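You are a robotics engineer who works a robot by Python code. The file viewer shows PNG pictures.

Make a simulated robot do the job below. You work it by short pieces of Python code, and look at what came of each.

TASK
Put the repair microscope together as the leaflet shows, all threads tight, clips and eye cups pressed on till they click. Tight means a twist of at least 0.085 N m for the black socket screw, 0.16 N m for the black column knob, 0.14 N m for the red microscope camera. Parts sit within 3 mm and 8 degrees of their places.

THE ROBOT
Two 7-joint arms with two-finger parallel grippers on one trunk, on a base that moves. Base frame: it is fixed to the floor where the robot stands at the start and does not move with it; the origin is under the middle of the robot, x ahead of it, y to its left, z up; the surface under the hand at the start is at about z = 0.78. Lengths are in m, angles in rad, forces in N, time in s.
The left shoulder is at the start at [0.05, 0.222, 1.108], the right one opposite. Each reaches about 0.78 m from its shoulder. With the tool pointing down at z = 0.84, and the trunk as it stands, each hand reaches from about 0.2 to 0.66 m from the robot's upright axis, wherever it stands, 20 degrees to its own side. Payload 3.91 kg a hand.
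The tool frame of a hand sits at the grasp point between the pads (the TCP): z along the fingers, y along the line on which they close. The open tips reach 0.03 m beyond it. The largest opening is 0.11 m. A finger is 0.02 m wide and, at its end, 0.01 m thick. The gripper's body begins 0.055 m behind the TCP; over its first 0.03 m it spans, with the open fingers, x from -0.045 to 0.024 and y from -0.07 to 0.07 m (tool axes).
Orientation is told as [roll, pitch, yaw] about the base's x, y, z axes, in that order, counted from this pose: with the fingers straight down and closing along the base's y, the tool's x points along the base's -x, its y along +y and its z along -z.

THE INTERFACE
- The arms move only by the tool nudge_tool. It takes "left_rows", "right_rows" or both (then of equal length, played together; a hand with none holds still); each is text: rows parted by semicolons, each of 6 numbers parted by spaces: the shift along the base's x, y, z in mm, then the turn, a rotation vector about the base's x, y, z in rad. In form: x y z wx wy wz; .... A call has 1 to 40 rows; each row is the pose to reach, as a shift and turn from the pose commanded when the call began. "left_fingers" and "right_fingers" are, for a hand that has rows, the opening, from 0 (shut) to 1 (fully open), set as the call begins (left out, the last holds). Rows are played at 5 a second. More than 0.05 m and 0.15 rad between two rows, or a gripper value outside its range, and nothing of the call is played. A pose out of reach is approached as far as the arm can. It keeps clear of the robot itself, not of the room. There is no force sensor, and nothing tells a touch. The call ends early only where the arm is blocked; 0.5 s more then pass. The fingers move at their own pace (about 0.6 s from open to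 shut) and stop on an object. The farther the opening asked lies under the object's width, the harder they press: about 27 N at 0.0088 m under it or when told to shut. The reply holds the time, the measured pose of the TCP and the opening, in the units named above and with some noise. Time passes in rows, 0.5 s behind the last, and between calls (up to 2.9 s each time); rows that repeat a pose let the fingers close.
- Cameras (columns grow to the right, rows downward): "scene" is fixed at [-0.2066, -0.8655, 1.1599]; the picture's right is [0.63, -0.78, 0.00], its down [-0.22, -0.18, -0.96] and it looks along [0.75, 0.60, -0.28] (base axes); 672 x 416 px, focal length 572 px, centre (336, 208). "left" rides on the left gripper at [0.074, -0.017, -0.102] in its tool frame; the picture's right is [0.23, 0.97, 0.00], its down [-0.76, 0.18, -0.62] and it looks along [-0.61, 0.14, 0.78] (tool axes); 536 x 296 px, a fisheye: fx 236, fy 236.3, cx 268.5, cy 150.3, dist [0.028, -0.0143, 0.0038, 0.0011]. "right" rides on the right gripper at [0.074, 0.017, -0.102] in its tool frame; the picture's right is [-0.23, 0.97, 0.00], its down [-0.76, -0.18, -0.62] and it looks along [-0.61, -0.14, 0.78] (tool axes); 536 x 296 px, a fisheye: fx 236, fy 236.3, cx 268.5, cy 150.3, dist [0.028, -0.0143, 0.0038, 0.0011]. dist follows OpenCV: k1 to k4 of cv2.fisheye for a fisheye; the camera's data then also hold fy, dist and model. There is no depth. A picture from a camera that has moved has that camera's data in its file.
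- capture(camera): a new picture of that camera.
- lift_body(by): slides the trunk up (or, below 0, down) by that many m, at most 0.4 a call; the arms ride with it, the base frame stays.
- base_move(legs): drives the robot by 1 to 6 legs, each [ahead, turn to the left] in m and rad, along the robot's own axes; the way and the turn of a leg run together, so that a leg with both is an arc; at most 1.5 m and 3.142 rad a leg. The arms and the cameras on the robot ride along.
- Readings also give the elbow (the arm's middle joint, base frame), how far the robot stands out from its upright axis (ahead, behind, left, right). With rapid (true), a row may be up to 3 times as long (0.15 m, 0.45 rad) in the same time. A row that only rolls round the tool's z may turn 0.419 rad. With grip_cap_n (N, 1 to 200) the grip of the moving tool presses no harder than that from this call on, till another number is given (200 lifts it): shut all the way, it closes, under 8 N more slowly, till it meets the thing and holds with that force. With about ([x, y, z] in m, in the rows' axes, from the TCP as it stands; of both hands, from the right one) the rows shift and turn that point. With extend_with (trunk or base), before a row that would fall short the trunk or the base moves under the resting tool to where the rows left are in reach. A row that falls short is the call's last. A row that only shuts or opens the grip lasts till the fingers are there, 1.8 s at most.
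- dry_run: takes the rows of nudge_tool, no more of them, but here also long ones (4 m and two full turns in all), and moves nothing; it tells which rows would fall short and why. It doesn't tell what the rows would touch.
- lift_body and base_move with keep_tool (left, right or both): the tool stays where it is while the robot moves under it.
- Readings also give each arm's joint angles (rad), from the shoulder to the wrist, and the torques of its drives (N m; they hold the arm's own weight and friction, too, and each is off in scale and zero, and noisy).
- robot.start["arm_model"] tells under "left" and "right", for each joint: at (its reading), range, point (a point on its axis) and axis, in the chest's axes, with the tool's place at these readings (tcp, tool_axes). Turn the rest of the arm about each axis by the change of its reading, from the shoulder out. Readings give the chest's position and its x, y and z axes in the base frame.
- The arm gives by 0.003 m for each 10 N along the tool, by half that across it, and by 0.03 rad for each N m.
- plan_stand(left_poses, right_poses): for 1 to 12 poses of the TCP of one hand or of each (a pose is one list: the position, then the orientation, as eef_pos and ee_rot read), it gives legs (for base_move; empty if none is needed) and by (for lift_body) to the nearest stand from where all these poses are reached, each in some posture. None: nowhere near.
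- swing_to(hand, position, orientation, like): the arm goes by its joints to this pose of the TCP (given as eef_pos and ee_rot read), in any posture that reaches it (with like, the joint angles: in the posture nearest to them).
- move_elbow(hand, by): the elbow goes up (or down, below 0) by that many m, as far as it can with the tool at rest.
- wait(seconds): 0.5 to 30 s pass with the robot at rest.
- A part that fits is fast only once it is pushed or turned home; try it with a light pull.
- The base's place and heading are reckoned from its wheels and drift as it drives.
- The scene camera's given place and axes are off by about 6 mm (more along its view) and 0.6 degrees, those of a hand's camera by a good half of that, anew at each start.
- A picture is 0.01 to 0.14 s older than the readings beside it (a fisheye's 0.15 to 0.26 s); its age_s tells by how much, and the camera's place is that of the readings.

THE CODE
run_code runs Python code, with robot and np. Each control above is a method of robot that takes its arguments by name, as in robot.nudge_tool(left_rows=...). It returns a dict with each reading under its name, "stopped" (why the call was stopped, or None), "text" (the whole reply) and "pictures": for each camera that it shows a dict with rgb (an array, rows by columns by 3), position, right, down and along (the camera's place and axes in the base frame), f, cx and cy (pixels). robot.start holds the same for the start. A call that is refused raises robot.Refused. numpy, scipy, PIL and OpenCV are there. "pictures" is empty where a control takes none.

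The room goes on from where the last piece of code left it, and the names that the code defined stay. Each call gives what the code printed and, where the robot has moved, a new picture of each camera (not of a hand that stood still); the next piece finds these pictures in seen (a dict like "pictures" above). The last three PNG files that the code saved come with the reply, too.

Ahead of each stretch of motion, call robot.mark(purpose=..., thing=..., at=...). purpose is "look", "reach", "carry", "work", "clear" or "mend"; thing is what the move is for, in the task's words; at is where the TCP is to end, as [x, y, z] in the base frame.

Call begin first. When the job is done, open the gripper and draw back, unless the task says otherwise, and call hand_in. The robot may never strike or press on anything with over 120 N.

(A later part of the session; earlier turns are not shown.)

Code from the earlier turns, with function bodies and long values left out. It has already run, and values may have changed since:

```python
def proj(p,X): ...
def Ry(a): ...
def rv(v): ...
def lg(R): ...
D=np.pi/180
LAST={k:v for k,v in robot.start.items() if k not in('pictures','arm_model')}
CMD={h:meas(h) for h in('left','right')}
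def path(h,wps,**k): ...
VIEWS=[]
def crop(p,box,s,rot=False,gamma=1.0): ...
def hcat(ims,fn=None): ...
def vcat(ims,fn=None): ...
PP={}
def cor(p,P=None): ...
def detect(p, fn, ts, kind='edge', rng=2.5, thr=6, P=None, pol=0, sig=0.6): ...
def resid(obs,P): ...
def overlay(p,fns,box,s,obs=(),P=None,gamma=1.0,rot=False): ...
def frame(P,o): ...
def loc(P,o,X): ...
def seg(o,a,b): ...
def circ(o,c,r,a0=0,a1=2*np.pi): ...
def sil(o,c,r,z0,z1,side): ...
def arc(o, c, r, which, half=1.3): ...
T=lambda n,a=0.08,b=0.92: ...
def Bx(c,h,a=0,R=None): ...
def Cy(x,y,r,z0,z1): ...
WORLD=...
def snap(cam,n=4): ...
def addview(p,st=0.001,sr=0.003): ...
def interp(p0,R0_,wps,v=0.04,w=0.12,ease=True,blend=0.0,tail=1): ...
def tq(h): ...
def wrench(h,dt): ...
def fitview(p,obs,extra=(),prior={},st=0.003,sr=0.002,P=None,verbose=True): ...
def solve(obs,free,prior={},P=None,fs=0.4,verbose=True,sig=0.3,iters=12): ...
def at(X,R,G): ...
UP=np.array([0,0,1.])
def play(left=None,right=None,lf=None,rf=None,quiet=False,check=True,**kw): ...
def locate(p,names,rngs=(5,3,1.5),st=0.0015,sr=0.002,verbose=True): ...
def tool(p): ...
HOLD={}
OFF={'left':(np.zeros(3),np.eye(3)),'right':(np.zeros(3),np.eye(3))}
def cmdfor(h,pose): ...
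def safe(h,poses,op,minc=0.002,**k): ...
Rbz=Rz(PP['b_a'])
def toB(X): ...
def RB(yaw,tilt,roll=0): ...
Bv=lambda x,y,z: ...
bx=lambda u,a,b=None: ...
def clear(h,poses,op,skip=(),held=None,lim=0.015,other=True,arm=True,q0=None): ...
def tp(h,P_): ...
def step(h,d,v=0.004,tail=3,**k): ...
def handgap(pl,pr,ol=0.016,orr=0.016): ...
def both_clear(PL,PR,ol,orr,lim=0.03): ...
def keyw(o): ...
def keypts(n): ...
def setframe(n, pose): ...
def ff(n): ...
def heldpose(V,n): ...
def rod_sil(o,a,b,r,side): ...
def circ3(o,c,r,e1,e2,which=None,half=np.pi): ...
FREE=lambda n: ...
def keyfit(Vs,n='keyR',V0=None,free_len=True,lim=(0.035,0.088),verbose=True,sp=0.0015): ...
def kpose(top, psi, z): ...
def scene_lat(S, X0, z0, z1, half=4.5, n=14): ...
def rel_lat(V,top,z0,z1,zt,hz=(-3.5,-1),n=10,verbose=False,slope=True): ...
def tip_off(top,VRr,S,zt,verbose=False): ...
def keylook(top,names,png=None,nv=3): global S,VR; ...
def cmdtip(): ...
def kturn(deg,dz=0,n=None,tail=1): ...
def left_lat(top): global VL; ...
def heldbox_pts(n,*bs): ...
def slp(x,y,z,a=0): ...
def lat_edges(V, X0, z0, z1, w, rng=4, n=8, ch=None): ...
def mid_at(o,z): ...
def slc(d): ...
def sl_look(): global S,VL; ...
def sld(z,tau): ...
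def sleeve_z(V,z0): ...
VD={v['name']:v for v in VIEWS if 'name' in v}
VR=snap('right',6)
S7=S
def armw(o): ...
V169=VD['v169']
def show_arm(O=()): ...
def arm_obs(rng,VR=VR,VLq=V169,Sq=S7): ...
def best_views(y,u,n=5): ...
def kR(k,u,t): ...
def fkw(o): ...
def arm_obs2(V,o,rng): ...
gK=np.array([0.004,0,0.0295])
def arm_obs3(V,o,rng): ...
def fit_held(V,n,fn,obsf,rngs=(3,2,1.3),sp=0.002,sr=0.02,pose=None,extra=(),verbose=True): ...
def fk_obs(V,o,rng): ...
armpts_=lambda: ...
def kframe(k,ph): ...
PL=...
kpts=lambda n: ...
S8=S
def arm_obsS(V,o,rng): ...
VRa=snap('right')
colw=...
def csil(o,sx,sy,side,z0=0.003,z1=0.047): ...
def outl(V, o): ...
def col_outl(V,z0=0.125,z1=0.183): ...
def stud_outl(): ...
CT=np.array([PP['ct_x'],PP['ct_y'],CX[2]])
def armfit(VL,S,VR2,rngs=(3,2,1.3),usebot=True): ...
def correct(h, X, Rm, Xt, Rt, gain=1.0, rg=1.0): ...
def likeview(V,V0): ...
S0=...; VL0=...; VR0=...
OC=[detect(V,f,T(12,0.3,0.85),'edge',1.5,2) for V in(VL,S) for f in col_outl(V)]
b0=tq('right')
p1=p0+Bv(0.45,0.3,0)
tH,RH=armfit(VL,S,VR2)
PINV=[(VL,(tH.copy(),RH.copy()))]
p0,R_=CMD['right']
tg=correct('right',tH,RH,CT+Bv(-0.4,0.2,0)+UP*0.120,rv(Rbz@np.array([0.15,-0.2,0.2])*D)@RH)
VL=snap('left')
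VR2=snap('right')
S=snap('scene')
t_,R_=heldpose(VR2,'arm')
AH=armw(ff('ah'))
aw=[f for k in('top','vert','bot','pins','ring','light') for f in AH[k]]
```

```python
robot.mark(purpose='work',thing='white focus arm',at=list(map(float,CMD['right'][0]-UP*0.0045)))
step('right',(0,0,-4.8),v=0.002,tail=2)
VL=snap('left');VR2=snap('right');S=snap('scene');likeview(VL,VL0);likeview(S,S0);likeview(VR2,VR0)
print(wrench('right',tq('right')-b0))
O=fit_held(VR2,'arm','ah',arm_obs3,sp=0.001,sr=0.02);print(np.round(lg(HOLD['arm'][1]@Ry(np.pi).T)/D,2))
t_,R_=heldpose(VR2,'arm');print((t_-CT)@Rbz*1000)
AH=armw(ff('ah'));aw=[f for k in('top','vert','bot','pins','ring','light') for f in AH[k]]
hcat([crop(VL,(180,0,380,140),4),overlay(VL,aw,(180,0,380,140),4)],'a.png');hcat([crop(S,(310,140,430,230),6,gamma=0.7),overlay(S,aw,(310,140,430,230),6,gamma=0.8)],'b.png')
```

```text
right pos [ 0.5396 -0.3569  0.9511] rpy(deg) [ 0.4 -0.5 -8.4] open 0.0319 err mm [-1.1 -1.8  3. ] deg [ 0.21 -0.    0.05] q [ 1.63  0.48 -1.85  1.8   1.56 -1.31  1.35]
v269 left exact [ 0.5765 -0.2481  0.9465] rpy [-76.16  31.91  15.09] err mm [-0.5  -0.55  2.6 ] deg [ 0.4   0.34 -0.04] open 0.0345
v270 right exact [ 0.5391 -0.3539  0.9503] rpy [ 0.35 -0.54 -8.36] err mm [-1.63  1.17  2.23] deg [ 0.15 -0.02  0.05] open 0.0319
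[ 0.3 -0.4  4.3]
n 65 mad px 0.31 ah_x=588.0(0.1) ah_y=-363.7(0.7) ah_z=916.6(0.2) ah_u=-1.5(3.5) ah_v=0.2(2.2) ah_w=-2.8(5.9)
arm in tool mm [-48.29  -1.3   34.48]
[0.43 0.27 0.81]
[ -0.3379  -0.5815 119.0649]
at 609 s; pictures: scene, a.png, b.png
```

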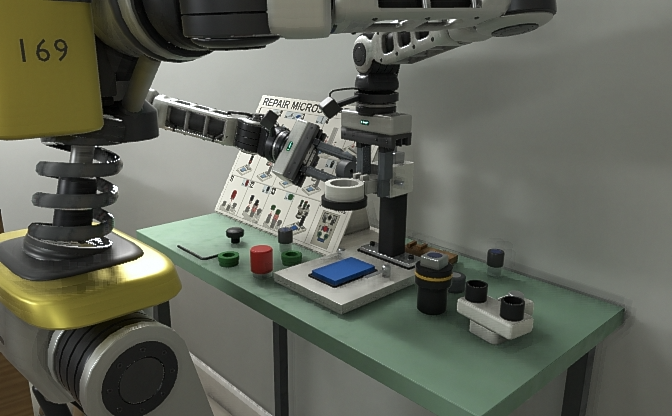

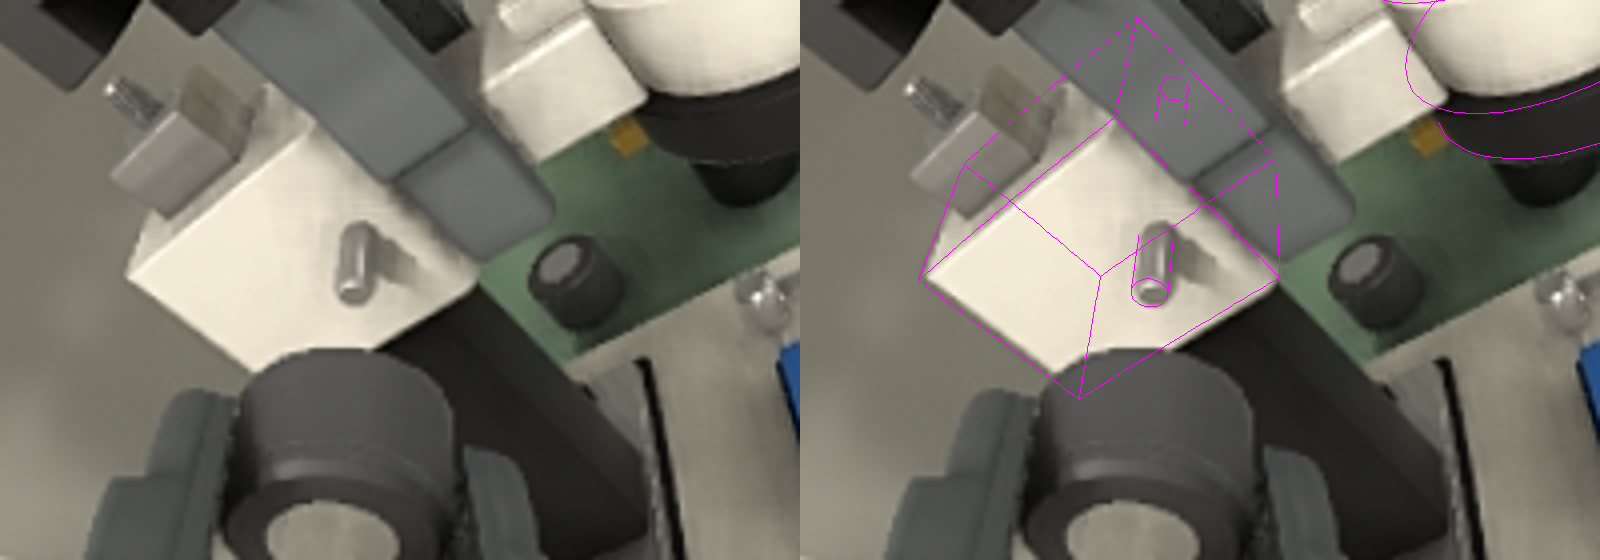

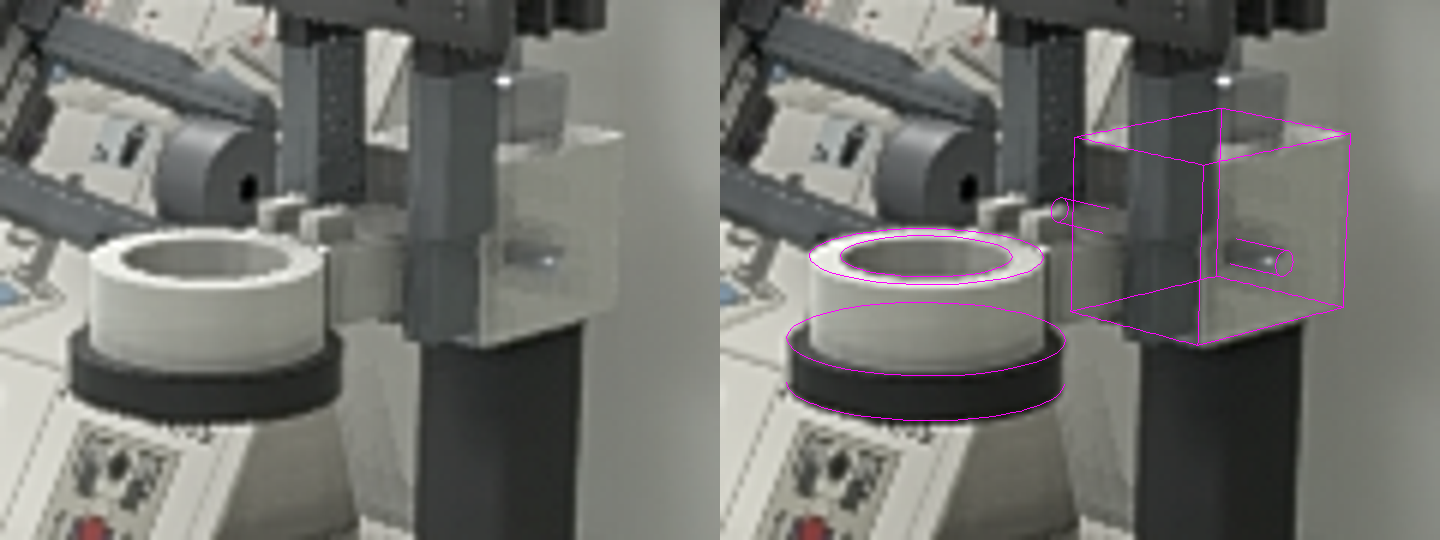

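```python
VLp,VRp,Sp=VL,VR2,S
O=fit_held(VLp,'fk1','kh',fk_obs,sp=0.001,sr=0.01);KH=fkw(ff('kh'));t_,R_=ff('kh')(PP);print(toB(t_)*1000,np.round(R_.T@Rbz,3))
PP['k_ri']=0.004
kw=lambda o:[circ(o,(0,0,0),'k_r'),circ(o,(0,0,0),'k_ri'),sil(o,(0,0,0),'k_r',0,0.02,1),sil(o,(0,0,0),'k_r',0,0.02,-1)]
hcat([crop(VRp,(325,90,455,180),6,gamma=0.8),overlay(VRp,kw(ff('kh'))+AH['pins'],(325,90,455,180),6)],'a.png')
hcat([crop(S8,(328,152,368,190),16,gamma=0.8),overlay(S8,kw(ff('kh')),(328,152,368,190),16)],'b.png')
u=proj(cor(VLp),loc(PP,ff('ah'),[-0.023,0.033,0.024]));hcat([crop(VLp,bx(u,20),16),overlay(VLp,AH['pins'],bx(u,20),16)],'c.png')
```

```text
n 38 mad px 0.12 kh_x=575.4(0.2) kh_y=-283.6(0.2) kh_z=939.4(0.2) kh_u=7.8(6.2) kh_v=-2.0(5.2) kh_w=-0.0(10.0)
fk1 in tool mm [ 6.33 -0.1  34.46]
[-23.6497  76.5357 141.8473] [[ 0.811  0.003 -0.584]
 [-0.584  0.016 -0.811]
 [ 0.007  1.     0.015]]
at 609 s; pictures: a.png, b.png, c.png
```

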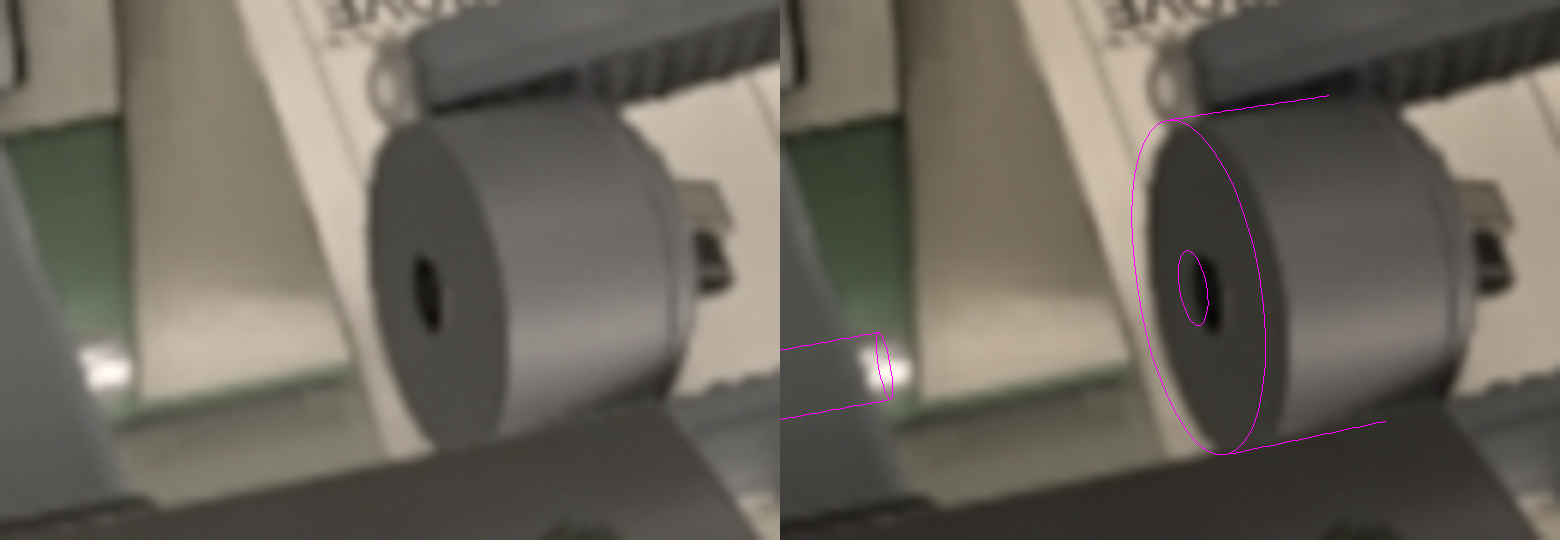

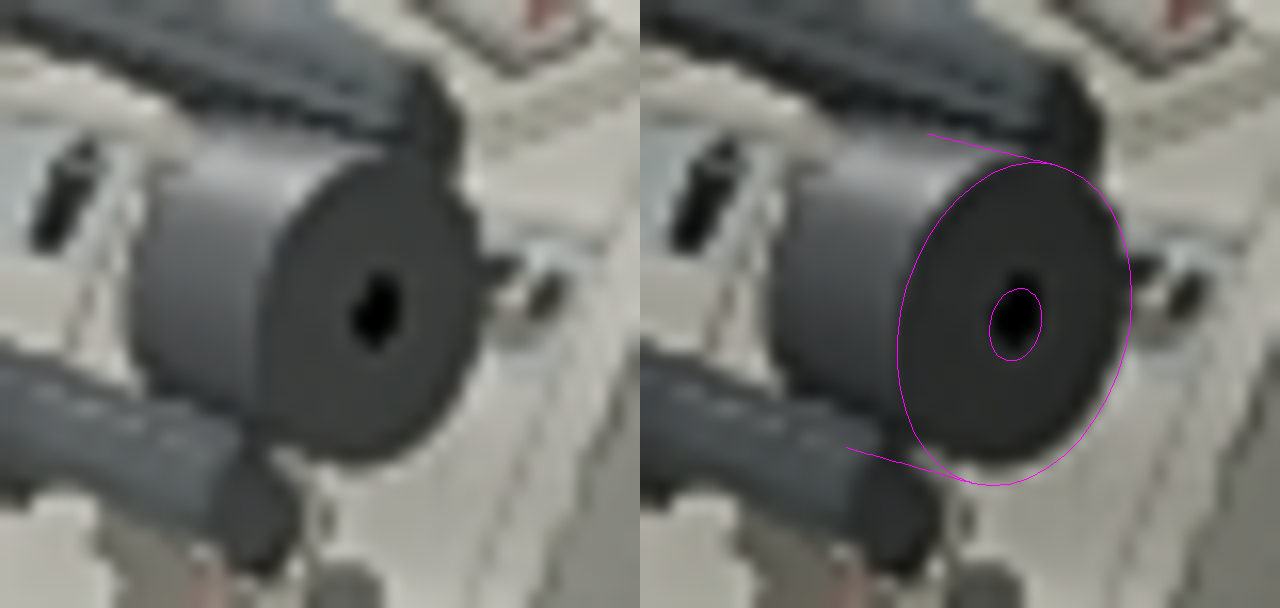

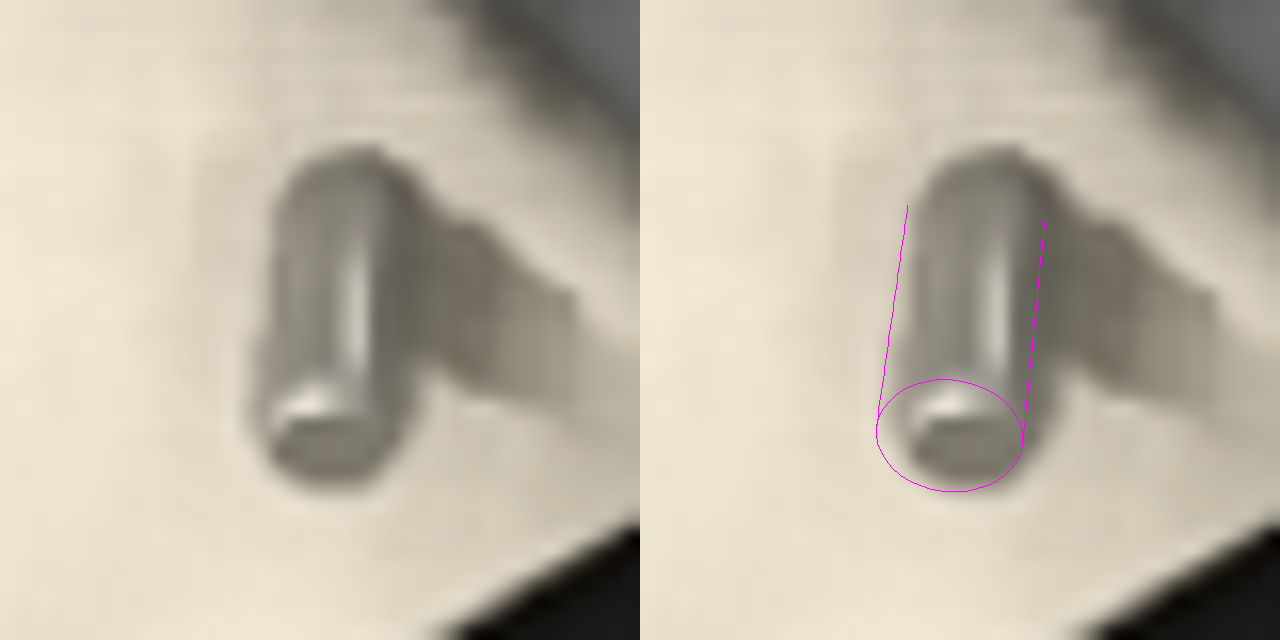

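```python
VD.update({v['name']:v for v in VIEWS if 'name' in v})
PP.update(a_xp=0.024,a_zp=0.0245,a_yp=0.042,a_rp=0.004,a_rt=0.003)
def pinw(o,s='+'):
    sg=1 if s=='+' else -1;ye='a_yp-0.001' if sg>0 else '-a_yp+0.001'
    return dict(sil=[rod_sil(o,('-a_xp',s+'a_w','a_zp'),('-a_xp',ye,'a_zp'),'a_rp',k) for k in(1,-1)],root=circ3(o,('-a_xp',s+'a_w','a_zp'),'a_rp',(1,0,0),(0,0,1),'near',1.3),tip=circ3(o,('-a_xp',ye,'a_zp'),'a_rp',(1,0,0),(0,0,1),'far',1.3),face=circ3(o,('-a_xp',s+'a_yp','a_zp'),'a_rt',(1,0,0),(0,0,1)))
setframe('m1',(CT+Bv(-0.48,-0.34,186.67),Rbz@rv(np.array([-0.21,0.28,-0.31])*D)));setframe('m2',PINV[0][1]);setframe('m4',(CT+UP*0.118,Rbz));setframe('m3',(CT+UP*0.1202,Rbz))
LV=[(VD['v260'],'m1'),(VD['v263'],'m2'),(VD['v266'],'m3'),(VD['v269'],'m4')]
def blockL(V,o,rng,sy=1,pin=True,bot=(0.5,0.85),back=(0.1,0.9)):
    AH=armw(o);O=[];e=lambda f,n,a=0.1,b=0.9,thr=3:O.append(detect(V,f,T(n,a,b),'edge',rng,thr));i=2 if sy>0 else 0
    fl=lambda ab:ab if sy>0 else (1-ab[1],1-ab[0])
    f=max(outl(V,o),key=lambda f:(f(PP,np.array([.5]),cor(V))[0]-(o(PP)[0] if callable(o) else frame(PP,o)[0]))@(o(PP)[1] if callable(o) else frame(PP,o)[1])[:,0])
    e(f,12,*back);e(AH['bot'][i],12,*fl(bot));e(AH['top'][i],12,*fl((0.1,0.8)))
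    if pin:
        W_=pinw(o,'+' if sy>0 else '-');e(W_['sil'][0],5);e(W_['sil'][1],5);e(W_['root'],7);e(W_['tip'],7)
    return O
pr={}
for V,n in LV:pr.update({k:(PP[k],0.0007 if k[-1] in'xyz' else 0.003) for k in FREE(n)})
for rng in(2.5,1.6,1.1):
    O=[]
    for V,n in LV:
        O+=blockL(V,ff(n),rng,bot=(0.1,0.45) if n in('m1','m2') else (0.45,0.88),back=(0.1,0.9) if n in('m1','m2') else (0.35,0.95))
    for V,o,s in((V169,'a0','-'),(S7,'a0','+'),(S8,'ar','+'),(VRa,'ar','-'),(VR,'a0','-')):
        W_=pinw(o,s);ab=(0.25,0.6) if V is VRa else ((0.35,0.9) if V is VR else (0.1,0.9))
        O+=[detect(V,f,T(5,*ab),'edge',rng,3) for f in W_['sil']]
        if V is V169:O.append(detect(V,seg(o,('-a_xp-0.002','-a_yp','a_zp'),('-a_xp+0.002','-a_yp','a_zp')),T(3),'edge',rng,3))
        if V in(S7,S8) if 0 else V['cam']=='scene':O+=[detect(V,W_['root'],T(5),'edge',rng,2),detect(V,W_['tip'],T(5),'edge',rng,2)]
    solve(O,list(pr)+['a_xp','a_zp','a_yp','a_rp'],pr,verbose=['a_'] if rng<1.2 else False)
ims=[]
for V,o,s in[(V,ff(n),'+') for V,n in LV]+[(V169,'a0','-'),(S7,'a0','+'),(S8,'ar','+'),(VRa,'ar','-')]:
    W_=pinw(o,s);u=proj(cor(V),loc(PP,o,[-0.024,(0.033 if s=='+' else -0.033),0.025]));w=18 if V['cam']!='scene' else 12
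    ims.append(overlay(V,W_['sil']+[W_['root'],W_['tip'],W_['face']],bx(u,w),340/(2*w),O))
vcat([hcat(ims[:4]),hcat(ims[4:])],'a.png')
for V,n in LV:t_,R_=ff(n)(PP);print(n,np.round((t_-CT)@Rbz*1000,2),np.round(lg(Rbz.T@R_)/D,2))
```

```text
n 271 mad px 0.16 a_xp=23.8(0.1) a_zp=24.7(0.1) a_yp=42.1(0.1) a_rp=3.9(0.0)
m1 [ -0.39  -0.41 186.61] [-0.2   0.15 -0.31]
m2 [ -0.1    0.1  179.65] [-0.23  0.15 -0.28]
m3 [ -0.6    0.73 120.5 ] [ 0.24 -0.16 -0.2 ]
m4 [ -0.69   0.75 118.19] [ 0.22 -0.22 -0.23]
at 609 s; pictures: a.png
```

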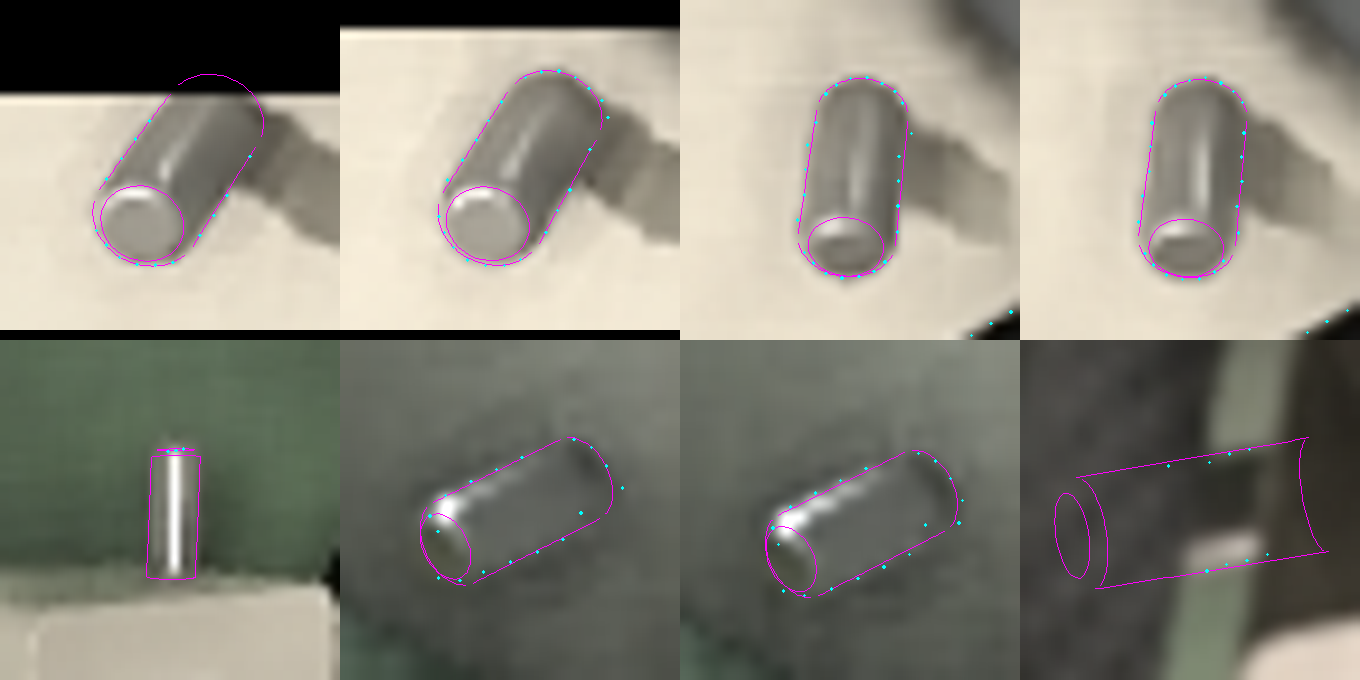

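```python
PP.update(a_xp=0.024,a_zp=0.0248,a_yp=0.042,a_rp=0.00395,k_ri=0.0042)
AM=ff('m4')(PP)[0];PP.update(am_x=AM[0],am_y=AM[1],am_z=AM[2],am_a=PP['b_a']);print(toB(AM))
A_=lambda x,y,z:AM+Rbz@np.array([x,y,z])
WORLD['arm']=[Bx(A_(-0.006,0,0.025),(0.0303,0.024,0.025),PP['b_a']),Bx(A_(-0.061,0,0.0228),(0.026,0.016,0.01),PP['b_a']),Bx(A_(-0.0785,0,0.036),(0.006,0.012,0.0045),PP['b_a']),Cy(*A_(-0.115,0,0)[:2],0.0302,AM[2],AM[2]+0.0335),Cy(*A_(-0.115,0,0)[:2],0.0361,AM[2],AM[2]+0.0117)]
def knobfitL(VL,VR,pin=True,box=(325,100,440,190),rngs=(4,2.5,1.4),bot=(0.45,0.88),back=(0.35,0.95)):
    OL=locate(VL,['base','mat','cup2','red'],verbose=False)
    for o_ in OL:o_['w']=0.4
    for rng in rngs:fitview(VL,OL+blockL(VL,'am',rng,pin=pin,bot=bot,back=back),st=0.002,sr=0.003,verbose=False)
    setframe('kh',heldpose(VL,'fk1'));o=ff('kh');t_,R_=o(PP);ax=A_(-0.024,0,0.0248);print('own view: knob face - pin axis',np.round((t_-ax)@Rbz*1000,2),'axis',np.round(R_[:,2]@Rbz/D,2)[[0,2]])
    if VR is not None:
        for k in addview(VR,0.002,0.003):PP.setdefault(k,0.)
        for rng in rngs:OR=arm_obs3(VR,'am',rng);fitview(VR,OR,st=0.002,sr=0.003,verbose=False)
        pr={k:(PP[k],0.001 if k[-1] in'xyz' else 0.008) for k in FREE('kh')}
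        for rng in rngs:
            OK_=[detect(VR,circ(o,(0,0,0),'k_r',0,2*np.pi),T(30,0,0.97),'edge',rng,3),detect(VR,circ(o,(0,0,0),'k_ri'),T(10,0,0.9),'edge',min(rng,2),3)]+[detect(VR,sil(o,(0,0,0),'k_r',0.001,0.018,s),T(6),'edge',rng,3) for s in(1,-1)]
            O=OK_+fk_obs(VL,o,rng);solve(O,FREE('kh'),pr,verbose=False)
        t_,R_=o(PP);print('both views: knob face - pin axis',np.round((t_-ax)@Rbz*1000,2),'axis',np.round(R_[:,2]@Rbz/D,2)[[0,2]],[round(float(np.median(r)),2) if len(r) else None for r in resid(O,PP)])
    W_=pinw('am');pw=W_['sil']+[W_['root'],W_['face']];KH=fkw(o);AH=armw('am')
    hcat([overlay(VL,pw+AH['top']+AH['bot']+[f for k in KH for f in KH[k]],(195,10,335,160),5)]+([overlay(VR,pw+kw(o),box,7,O)] if VR is not None else []),'a.png');return t_,R_
tK,RK=knobfitL(VLp,VRp)
```

```text
[0.0002 0.0004 0.1182]
own view: knob face - pin axis [-0.11 76.38 -1.14] axis [0.34 0.72]
both views: knob face - pin axis [-0.71 77.26  0.08] axis [ 0.19 -0.23] [-0.09, 0.42, None, 0.14, -0.06, -0.44, 1.02]
at 609 s; pictures: a.png
```

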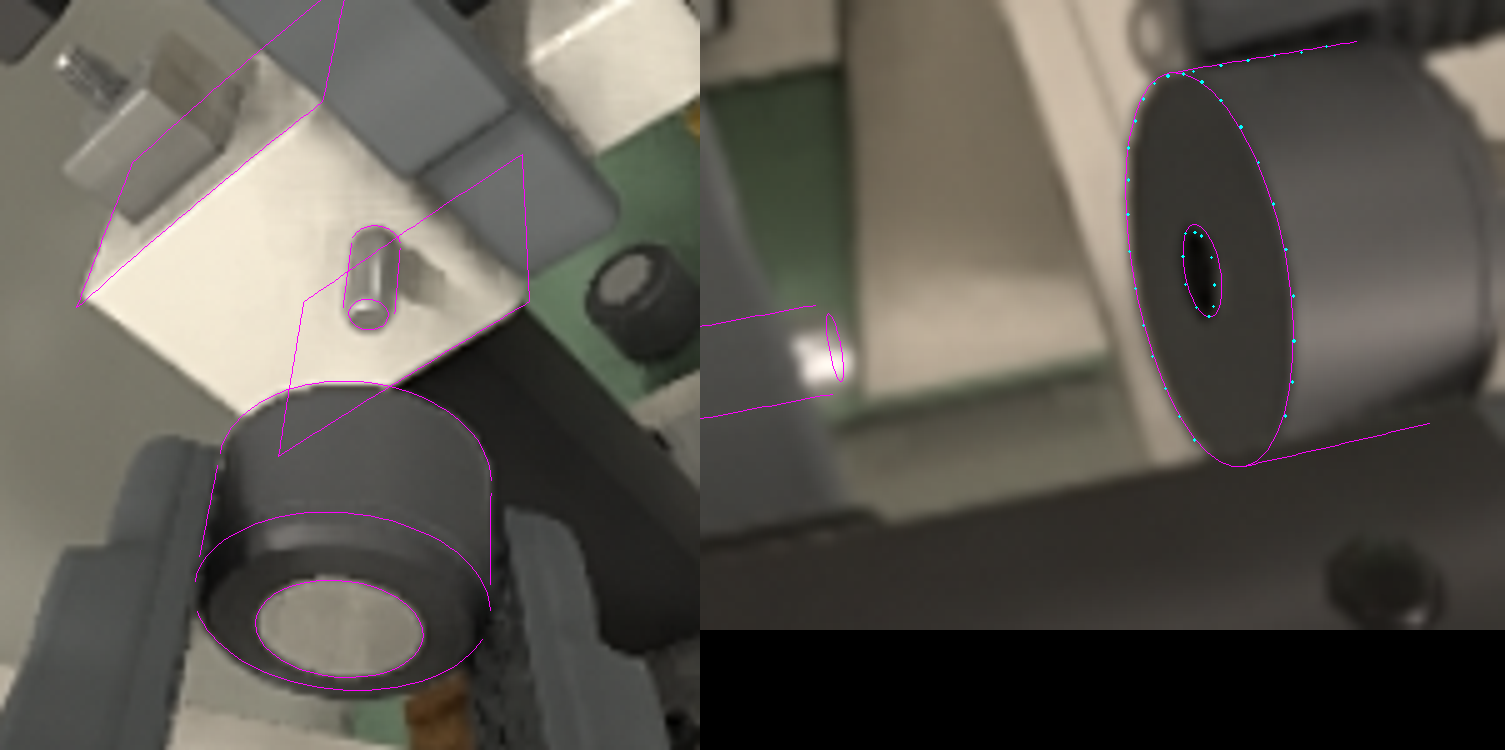

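```python
axp=A_(-0.024,0,0.0248)
p0,R_=CMD['left'];tg=(p0+Bv(0.55,46-77.2,0.2),R_)
print(handgap(tg,CMD['right'],0.0345,0.032),handgap((tg[0]+Bv(0,-12,0),R_),CMD['right'],0.0345,0.032))
robot.mark(purpose='carry',thing='grey focus knob (left side)',at=list(map(float,tg[0])))
play(left=path('left',[tg],v=0.012,tail=2))
VL=snap('left');VR2=snap('right');likeview(VL,VLp);likeview(VR2,VRp)
tK,RK=knobfitL(VL,VR2,pin=False,box=(305,105,415,195),bot=(0.75,0.9),back=(0.5,0.95))
```

```text
[(24, 'finger', 'finger'), (33, 'finger', 'body'), (65, 'body', 'body')] [(12, 'finger', 'finger'), (29, 'finger', 'body'), (53, 'body', 'body')]
left pos [ 0.5717 -0.2761  0.9475] rpy(deg) [-76.3  32.   15.1] open 0.0345 err mm [-1.3  2.3  3.4] deg [ 0.3   0.37 -0.01] q [ 0.86  0.76 -1.38  1.74 -0.57  0.32 -2.62]
v272 left exact [ 0.5734 -0.275   0.9457] rpy [-76.28  31.82  15.07] err mm [0.44 3.43 1.54] deg [ 0.32  0.22 -0.  ] open 0.0345
v273 right exact [ 0.5391 -0.354   0.9503] rpy [ 0.31 -0.54 -8.35] err mm [-1.64  1.11  2.24] deg [ 0.12 -0.01  0.06] open 0.0319
own view: knob face - pin axis [ 1.17 47.14 -1.19] axis [0.36 0.75]
both views: knob face - pin axis [ 0.36 48.13 -0.12] axis [0.53 0.04] [-0.08, 0.54, None, -0.15, -0.1, -0.52, 1.14]
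at 610 s; pictures: scene, left, a.png
```

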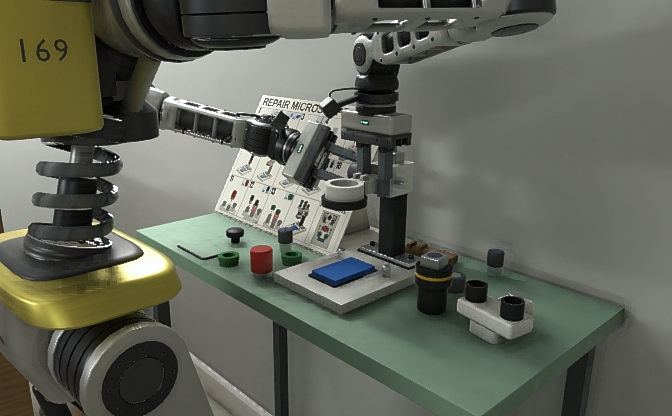

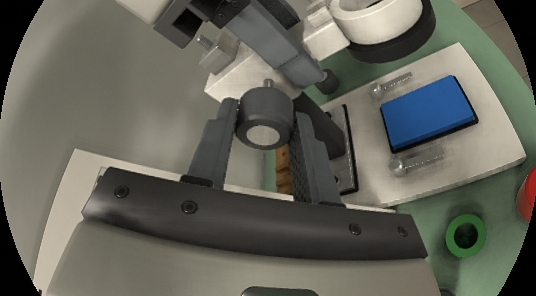

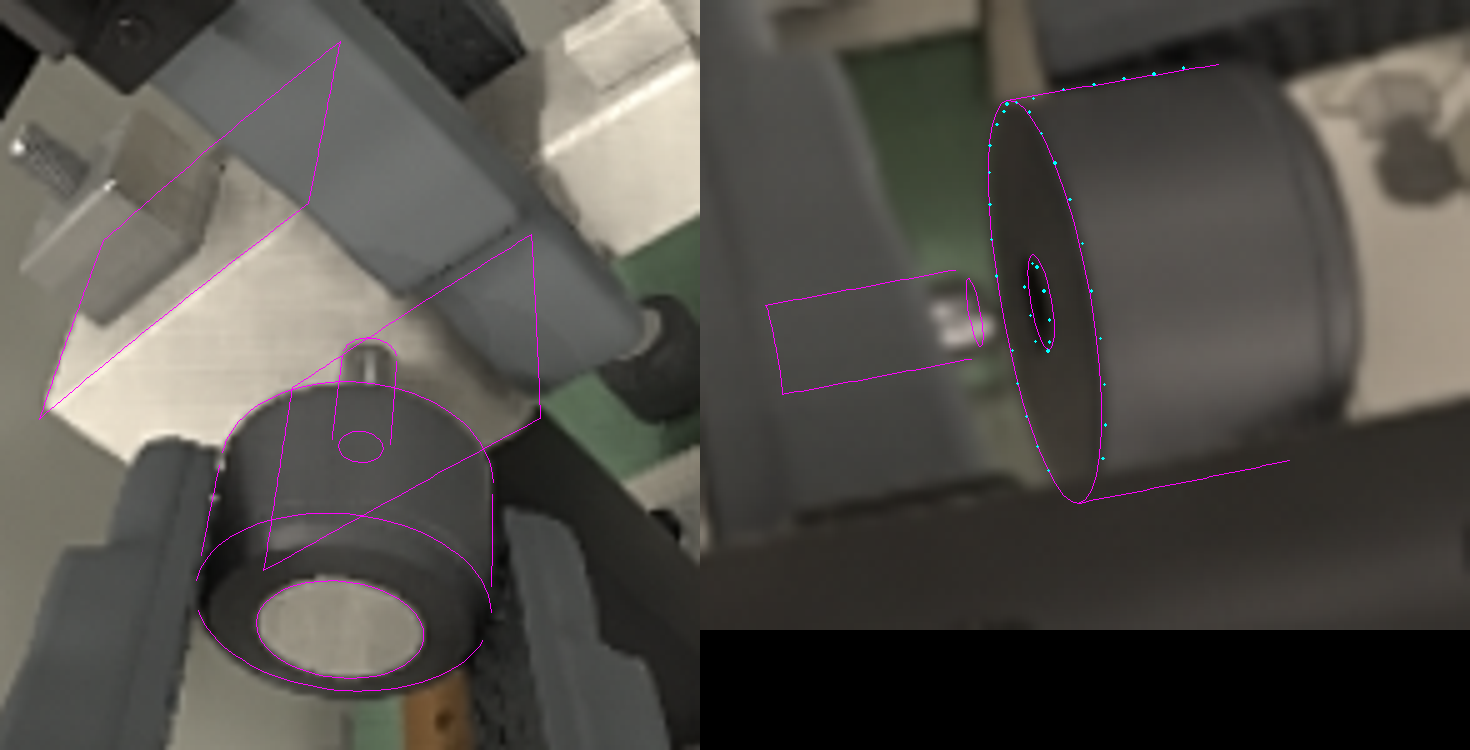

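```python
def knobfitL2(VL,VR,box=(305,105,415,195),rngs=(3,2,1.3),bot=(0.75,0.9),back=(0.5,0.95),silr=(0.02,0.25),tip=True,root=True):
    OL=locate(VL,['base','mat','cup2','red'],verbose=False);W_=pinw('am')
    for o_ in OL:o_['w']=0.3
    for rng in rngs:
        O1=blockL(VL,'am',rng,pin=False,bot=bot,back=back)+([detect(VL,W_['root'],T(9),'edge',rng,3)]+[detect(VL,f,T(3,*silr),'edge',rng,3) for f in W_['sil']] if root else [])
        O1+=[detect(VL,f,T(6),'edge',rng,3) for f in(sil('am',('-a_L',0,0),'a_rl',0.001,0.011,1),sil('am',('-a_L',0,0),'a_rl',0.001,0.011,-1))]+[detect(VL,arc('am',('-a_L',0,0),'a_rl','near',1.3),T(14),'edge',rng,3),detect(VL,arc('am',('-a_L',0,'a_zl'),'a_ro','near',1.2),T(14),'edge',rng,3)]
        fitview(VL,OL+O1,st=0.002,sr=0.003,verbose=False)
    print([round(float(np.median(r)),2) if len(r) else None for r in resid(O1,PP)])
    setframe('kh',heldpose(VL,'fk1'));o=ff('kh');t_,R_=o(PP);print('own view: knob face - pin axis',np.round((t_-axp)@Rbz*1000,2),'axis',np.round(R_[:,2]@Rbz/D,2)[[0,2]])
    for k in addview(VR,0.002,0.003):PP.setdefault(k,0.)
    for rng in rngs:
        OR=arm_obs3(VR,'am',rng)
        if tip:
            a=detect(VR,seg('am',('-a_xp+0.0006','a_yp','a_zp+0.0005'),('-a_xp+0.0024','a_yp','a_zp+0.002')),T(4),'edge',rng,3);a['w']=2;OR.append(a)
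        fitview(VR,OR,st=0.002,sr=0.005,verbose=False)
    print([round(float(np.median(r)),2) if len(r) else None for r in resid(OR,PP)])
    pr={k:(PP[k],0.001 if k[-1] in'xyz' else 0.008) for k in FREE('kh')}
    for rng in rngs:
        OK_=[detect(VR,circ(o,(0,0,0),'k_r',0,2*np.pi),T(30,0,0.97),'edge',rng,3)]+[detect(VR,sil(o,(0,0,0),'k_r',0.001,0.018,s),T(6),'edge',rng,3) for s in(1,-1)]
        O=OK_+fk_obs(VL,o,rng)[:2];solve(O,FREE('kh'),pr,verbose=False)
    t_,R_=o(PP);print('both views: knob face - pin axis',np.round((t_-axp)@Rbz*1000,2),'axis',np.round(R_[:,2]@Rbz/D,2)[[0,2]],[round(float(np.median(r)),2) if len(r) else None for r in resid(O,PP)])
    pw=W_['sil']+[W_['root'],W_['face']];KH=fkw(o);AH=armw('am')
    hcat([overlay(VL,pw+AH['top']+AH['bot']+[f for k in KH for f in KH[k]],(195,10,335,160),5,O1),overlay(VR,pw+kw(o),box,7,O+OR)],'a.png');return t_,R_
tK,RK=knobfitL2(VL,VR2)
```

```text
[0.26, 0.08, -0.69, 0.35, 0.84, -0.06, -0.8, 1.0, 0.09, 0.03]
own view: knob face - pin axis [ 0.56 47.37 -0.63] axis [0.2 0.8]
[-0.58, -0.46, 0.22, -0.09, -0.0, -0.06]
both views: knob face - pin axis [ 0.91 47.13 -0.34] axis [ 0.37 -0.32] [-0.14, None, 0.37, 0.2, -0.05]
at 610 s; pictures: a.png
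```

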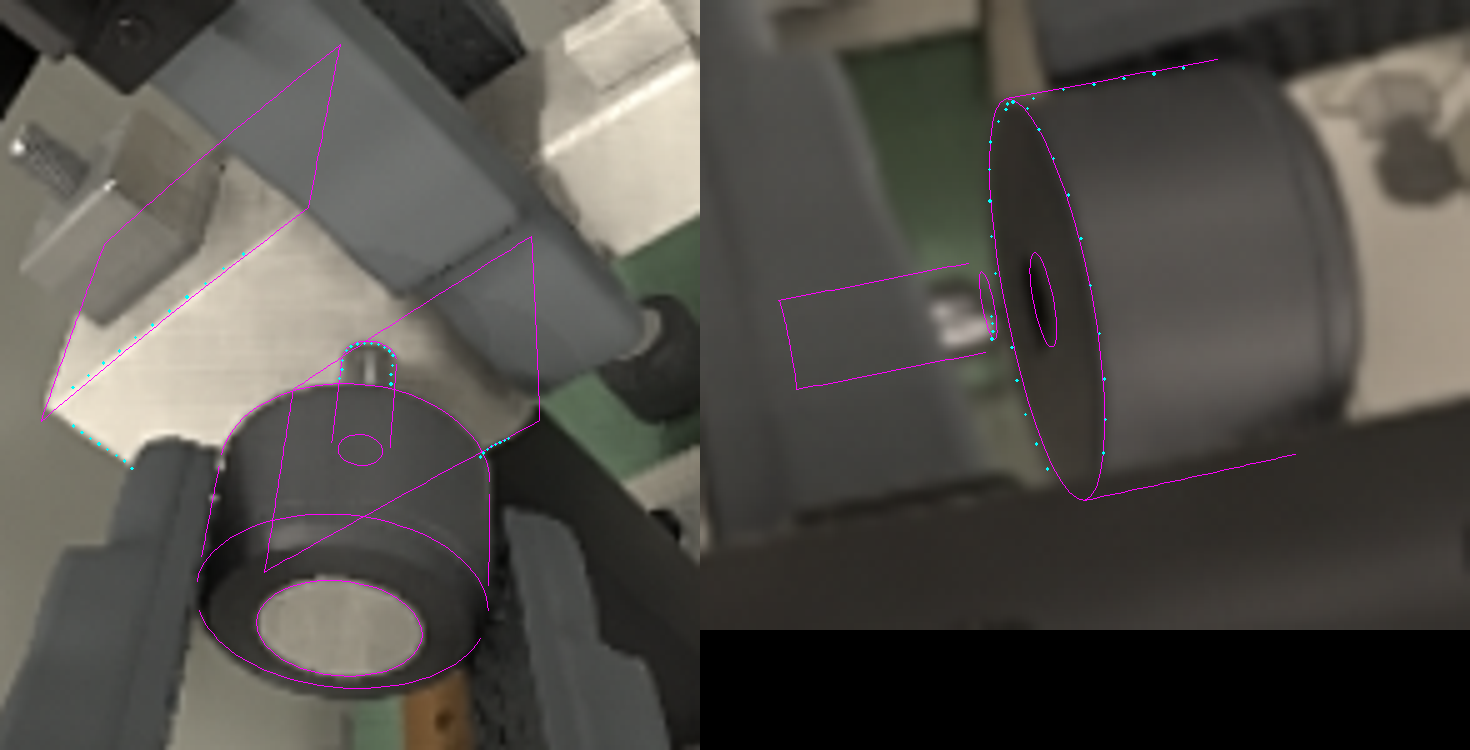

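```python
VLq,VRq=VL,VR2;bl0=tq('left');p0,R_=CMD['left'];p1=p0+Bv(-0.65,-2.5,0.5)
robot.mark(purpose='work',thing='grey focus knob (left side)',at=list(map(float,p1+Bv(0,-8.5,0))))
play(left=[(p1,R_)]*1+interp(p1,R_,[(p1+Bv(0,-8.5,0),R_)],v=0.0025,tail=2))
VL=snap('left');VR2=snap('right');likeview(VL,VLq);likeview(VR2,VRq);print(wrench('left',tq('left')-bl0)@Rbz)
print('tool moved',(tool(VL)[0]-tool(VLq)[0])@Rbz*1000)
O=fit_held(VL,'fk1','kh',lambda V,o,r:fk_obs(V,o,r)[:2],sp=0.001,sr=0.01);t_,R_=ff('kh')(PP);print(np.round((t_-axp)@Rbz*1000,2),np.round(R_[:,2]@Rbz/D,2)[[0,2]])
hcat([crop(VL,(195,10,335,160),5),overlay(VR2,kw(ff('kh')),(305,105,415,195),7)],'a.png')
```

```text
left pos [ 0.5711 -0.2876  0.9457] rpy(deg) [-76.3  32.   15.1] open 0.0345 err mm [0.4 1.6 1.1] deg [ 0.3   0.37 -0.01] q [ 0.88  0.73 -1.4   1.74 -0.58  0.29 -2.61]
v274 left exact [ 0.5706 -0.2869  0.9456] rpy [-76.18  31.77  15.07] err mm [-0.14  2.28  1.04] deg [ 0.42  0.2  -0.05] open 0.0345
v275 right exact [ 0.5391 -0.354   0.9503] rpy [ 0.31 -0.54 -8.35] err mm [-1.64  1.11  2.24] deg [ 0.11 -0.01  0.06] open 0.0319
[-0.4331  1.5532  0.5   ]
tool moved [ -1.0566 -12.2258  -0.0054]
n 37 mad px 0.13 kh_x=568.7(0.2) kh_y=-323.9(0.2) kh_z=939.8(0.2) kh_u=1.8(6.2) kh_v=0.9(5.1) kh_w=-0.0(10.0)
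fk1 in tool mm [ 6.37 -0.06 34.42]
[-0.59 35.16 -0.69] [0.35 0.95]
at 612 s; pictures: scene, left, a.png
```

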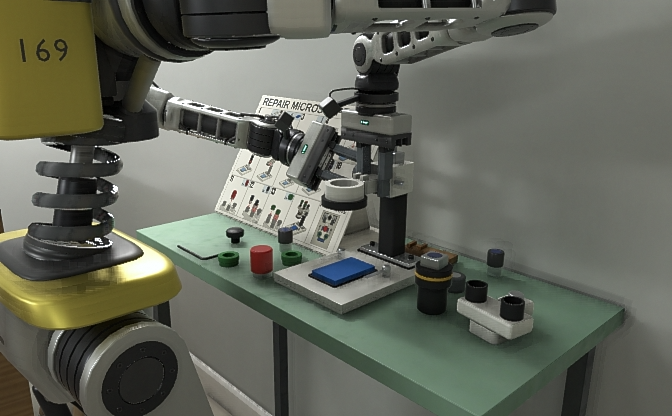

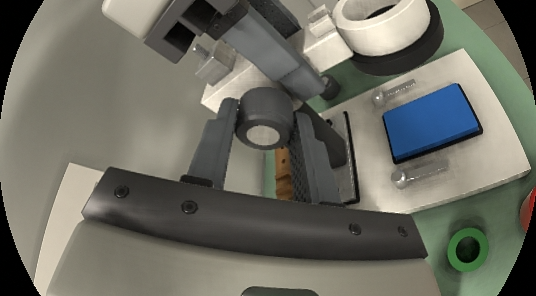

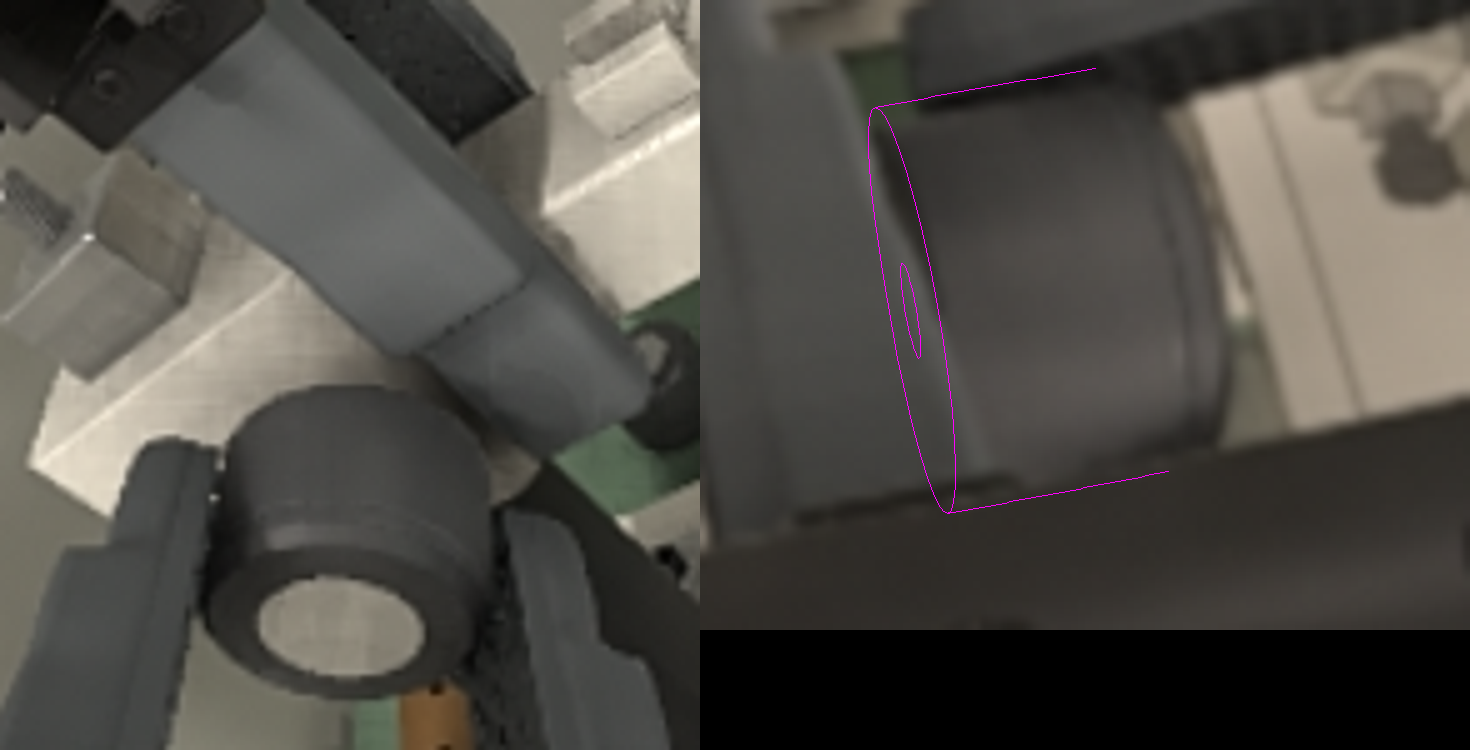

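```python
WORLD['fk2']=[Cy(PP['f2_x'],PP['f2_y'],0.018,0.78,0.804)]
K2=np.array([PP['f2_x'],PP['f2_y'],0.78]);qr=np.array(LAST['right_joint angles'])
for yaw in(30,50,70,90):
    for ph in(35,):
        pk=at(K2+UP*0.0062,RB(yaw,20),gK);pl=at(A_(-0.024,-0.025,0.0248)+Bv(0,-6.2,0),kR((0,-1,0),(np.cos(ph*D),0,-np.sin(ph*D)),20),gK)
        p0,R_=CMD['right'];P1=interp(p0+UP*0.05,R_,[(p0+Bv(0,-70,60),rv(lg(pk[1]@R_.T)*0.3)@R_),(pk[0]+UP*0.10,pk[1]),pk],v=0.04,w=0.14,blend=0.02)
        print(yaw,ph);q=clear('right',P1,0.05,skip=('fk2',),lim=0.02)
        P2=interp(*pk,[(pk[0]+Bv(0,0,70),pk[1]),(pl[0]+Bv(0,-60,0),pl[1]),pl],v=0.04,w=0.14,blend=0.02)
        clear('right',P2,0.035,q0=q,skip=('fk2',),lim=0.02)
```

```text
30 35
right 11 rows; near: finger-table 4.1@9, finger-arm 6.2@0, body-zoom 6.4@9, cam-zoom 11.4@9, finger-base 14.5@8 | ik err 0.0000 margin 0.51 q_end [ 1.    0.91 -1.53  1.74  0.97 -0.93  0.49]
right 20 rows; near: finger-arm 5.1@18, body-zoom 13.9@0, finger-column 17.0@18, finger-sleeve 18.8@18 | ik err 0.0000 margin 0.59 q_end [ 0.14  0.7  -0.32  1.77  1.96 -0.91  0.85]
50 35
right 13 rows; near: body-zoom -4.7@11, finger-table 4.1@11, finger-arm 6.1@0, finger-zoom 9.3@11, cam-zoom 16.7@11, finger-base 18.8@11 | ik err 0.0000 margin 0.52 q_end [ 0.99  0.92 -1.47  1.67  1.18 -0.9  -0.04]
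right 21 rows; near: finger-arm 5.1@19, body-zoom 10.3@0, finger-zoom 15.7@0, finger-column 17.0@19, finger-sleeve 18.8@19 | ik err 0.0000 margin 0.63 q_end [ 0.13  0.67 -0.3   1.77  1.93 -0.93  0.86]
70 35
right 15 rows; near: body-zoom -9.2@13, finger-table 4.1@13, finger-arm 5.7@0, finger-zoom 6.1@13 | ik err 0.0000 margin 0.53 q_end [ 0.98  0.89 -1.42  1.57  1.38 -0.95 -0.56]
right 23 rows; near: finger-arm 5.1@21, body-zoom 9.8@0, finger-zoom 15.0@0, finger-column 17.0@21, finger-sleeve 18.8@21 | ik err 0.0000 margin 0.66 q_end [ 0.12  0.64 -0.26  1.77  1.9  -0.96  0.87]
90 35
right 17 rows; near: body-zoom -1.4@15, finger-table 4.1@15, finger-arm 5.5@0, finger-zoom 15.9@14 | ik err 0.0000 margin 0.54 q_end [ 0.98  0.83 -1.38  1.45  1.51 -1.07 -1.02]
right 24 rows; near: finger-arm 5.1@22, body-zoom 12.8@0, finger-column 17.0@22, finger-sleeve 18.8@22 | ik err 0.0000 margin 0.65 q_end [ 0.11  0.63 -0.25  1.77  1.88 -0.98  0.88]
at 612 s; pictures: none, as the robot has not moved
```

```python
for t,yaw in((10,15),(15,15),(15,25),(18,15),(12,25)):
    pk=at(K2+UP*0.0062,RB(yaw,t),(0.003,0,0.0295))
    P1=interp(pk[0]+UP*0.10,pk[1],[pk],v=0.02)
    print(t,yaw,end=' ');q=clear('right',P1,0.05,skip=('fk2','table'),lim=0.025)
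```

```text
10 15 right 9 rows; near: finger-base 14.3@6, body-zoom 24.1@7 | ik err 0.0000 margin 0.70 q_end [ 1.07  0.8  -1.55  1.64  1.07 -1.14  0.72]
15 15 right 9 rows; near: finger-base 14.4@6, body-zoom 15.9@7, cam-zoom 17.5@7 | ik err 0.0000 margin 0.63 q_end [ 1.04  0.84 -1.54  1.71  0.96 -1.08  0.78]
15 25 right 9 rows; near: finger-base 14.4@6, body-zoom 14.7@7, cam-zoom 17.9@7 | ik err 0.0000 margin 0.65 q_end [ 1.03  0.86 -1.52  1.7   1.02 -1.04  0.56]
18 15 right 9 rows; near: body-zoom 11.1@7, cam-zoom 12.9@7, finger-base 14.4@6 | ik err 0.0000 margin 0.59 q_end [ 1.01  0.86 -1.53  1.75  0.89 -1.04  0.82]
12 25 right 9 rows; near: finger-base 14.3@6, body-zoom 19.7@7, cam-zoom 22.9@7 | ik err 0.0000 margin 0.69 q_end [ 1.05  0.83 -1.53  1.66  1.07 -1.09  0.53]
at 612 s; pictures: none, as the robot has not moved
```

```python
p0,R_=CMD['right'];p1=p0+Bv(0,0,2.2);p2=p1+Bv(-4,0,52)
robot.mark(purpose='clear',thing='white focus arm',at=list(map(float,p2)))
play(right=[(p1,R_),(p1,R_)]+interp(p1,R_,[(p1+Bv(-3,0,15),R_),(p2,R_)],v=0.02,tail=0),rf=0.0362/0.11)
OFF['right']=(np.array([-0.001,0.0003,-0.0003]),np.eye(3));gK2=np.array([0.003,0,0.0295])
hov2=cmdfor('right',at(K2+UP*0.056,RB(18,14),gK2))
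PR=path('right',[(p2+Bv(0,-30,12),R_),(hov2[0]+Bv(0,12,75),hov2[1]),hov2],v=0.03,blend=0.02,tail=2)
safe('right',tp('right',PR),0.05,lim=0.02)
p0,R_=CMD['left'];PL=path('left',[(p0+Bv(0.3,-10.5,0.3),R_)],v=0.002,tail=2)
robot.mark(purpose='work',thing='grey focus knob (left side pushed on; right hand goes to the second knob)',at=list(map(float,PL[-1][0])))
play(left=PL,right=PR,rf=0.05/0.11)
VL=snap('left');VR2=snap('right');S=snap('scene');likeview(VL,VLq);print(wrench('left',tq('left')-bl0)@Rbz)
print('tool moved',(tool(VL)[0]-tool(VLq)[0])@Rbz*1000)
O=fit_held(VL,'fk1','kh',lambda V,o,r:fk_obs(V,o,r)[:2],sp=0.002,sr=0.01);t_,R_=ff('kh')(PP);print(np.round((t_-axp)@Rbz*1000,2),np.round(R_[:,2]@Rbz/D,2)[[0,2]])
AM_=armw('am');hcat([crop(VL,(195,10,335,160),5),overlay(VL,AM_['top']+AM_['bot'],(195,10,335,160),5)],'a.png');crop(VR2,(0,0,536,296),2.4).save('b.png');crop(S,(310,120,450,230),7,gamma=0.8).save('c.png')
```

```text
right pos [ 0.5357 -0.3544  1.0038] rpy(deg) [ 0.2 -0.6 -8.3] open 0.0356 err mm [-1.   0.1  1.5] deg [ 0.02 -0.09  0.1 ] q [ 1.73  0.5  -1.79  1.84  1.66 -1.39  1.35]
right 12 rows; near: finger-arm 0.2@2, finger-column 18.2@2 | ik err 0.0000 margin 0.59 q_end [ 1.15  0.89 -1.54  1.8   1.07 -1.16  0.72]
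Traceback (most recent call last):
  File "code253", line 7, in <module>
    safe('right',tp('right',PR),0.05,lim=0.02)
    ~~~~^^^^^^^^^^^^^^^^^^^^^^^^^^^^^^^^^^^^^^
  File "code56", line 12, in safe
    if a.strip() and float(a.split()[-1].split('@')[0])<minc*1000:raise RuntimeError('too near: '+a)
                                                                  ^^^^^^^^^^^^^^^^^^^^^^^^^^^^^^^^^^
RuntimeError: too near: finger-arm 0.2@2
at 614 s; pictures: scene, right
```

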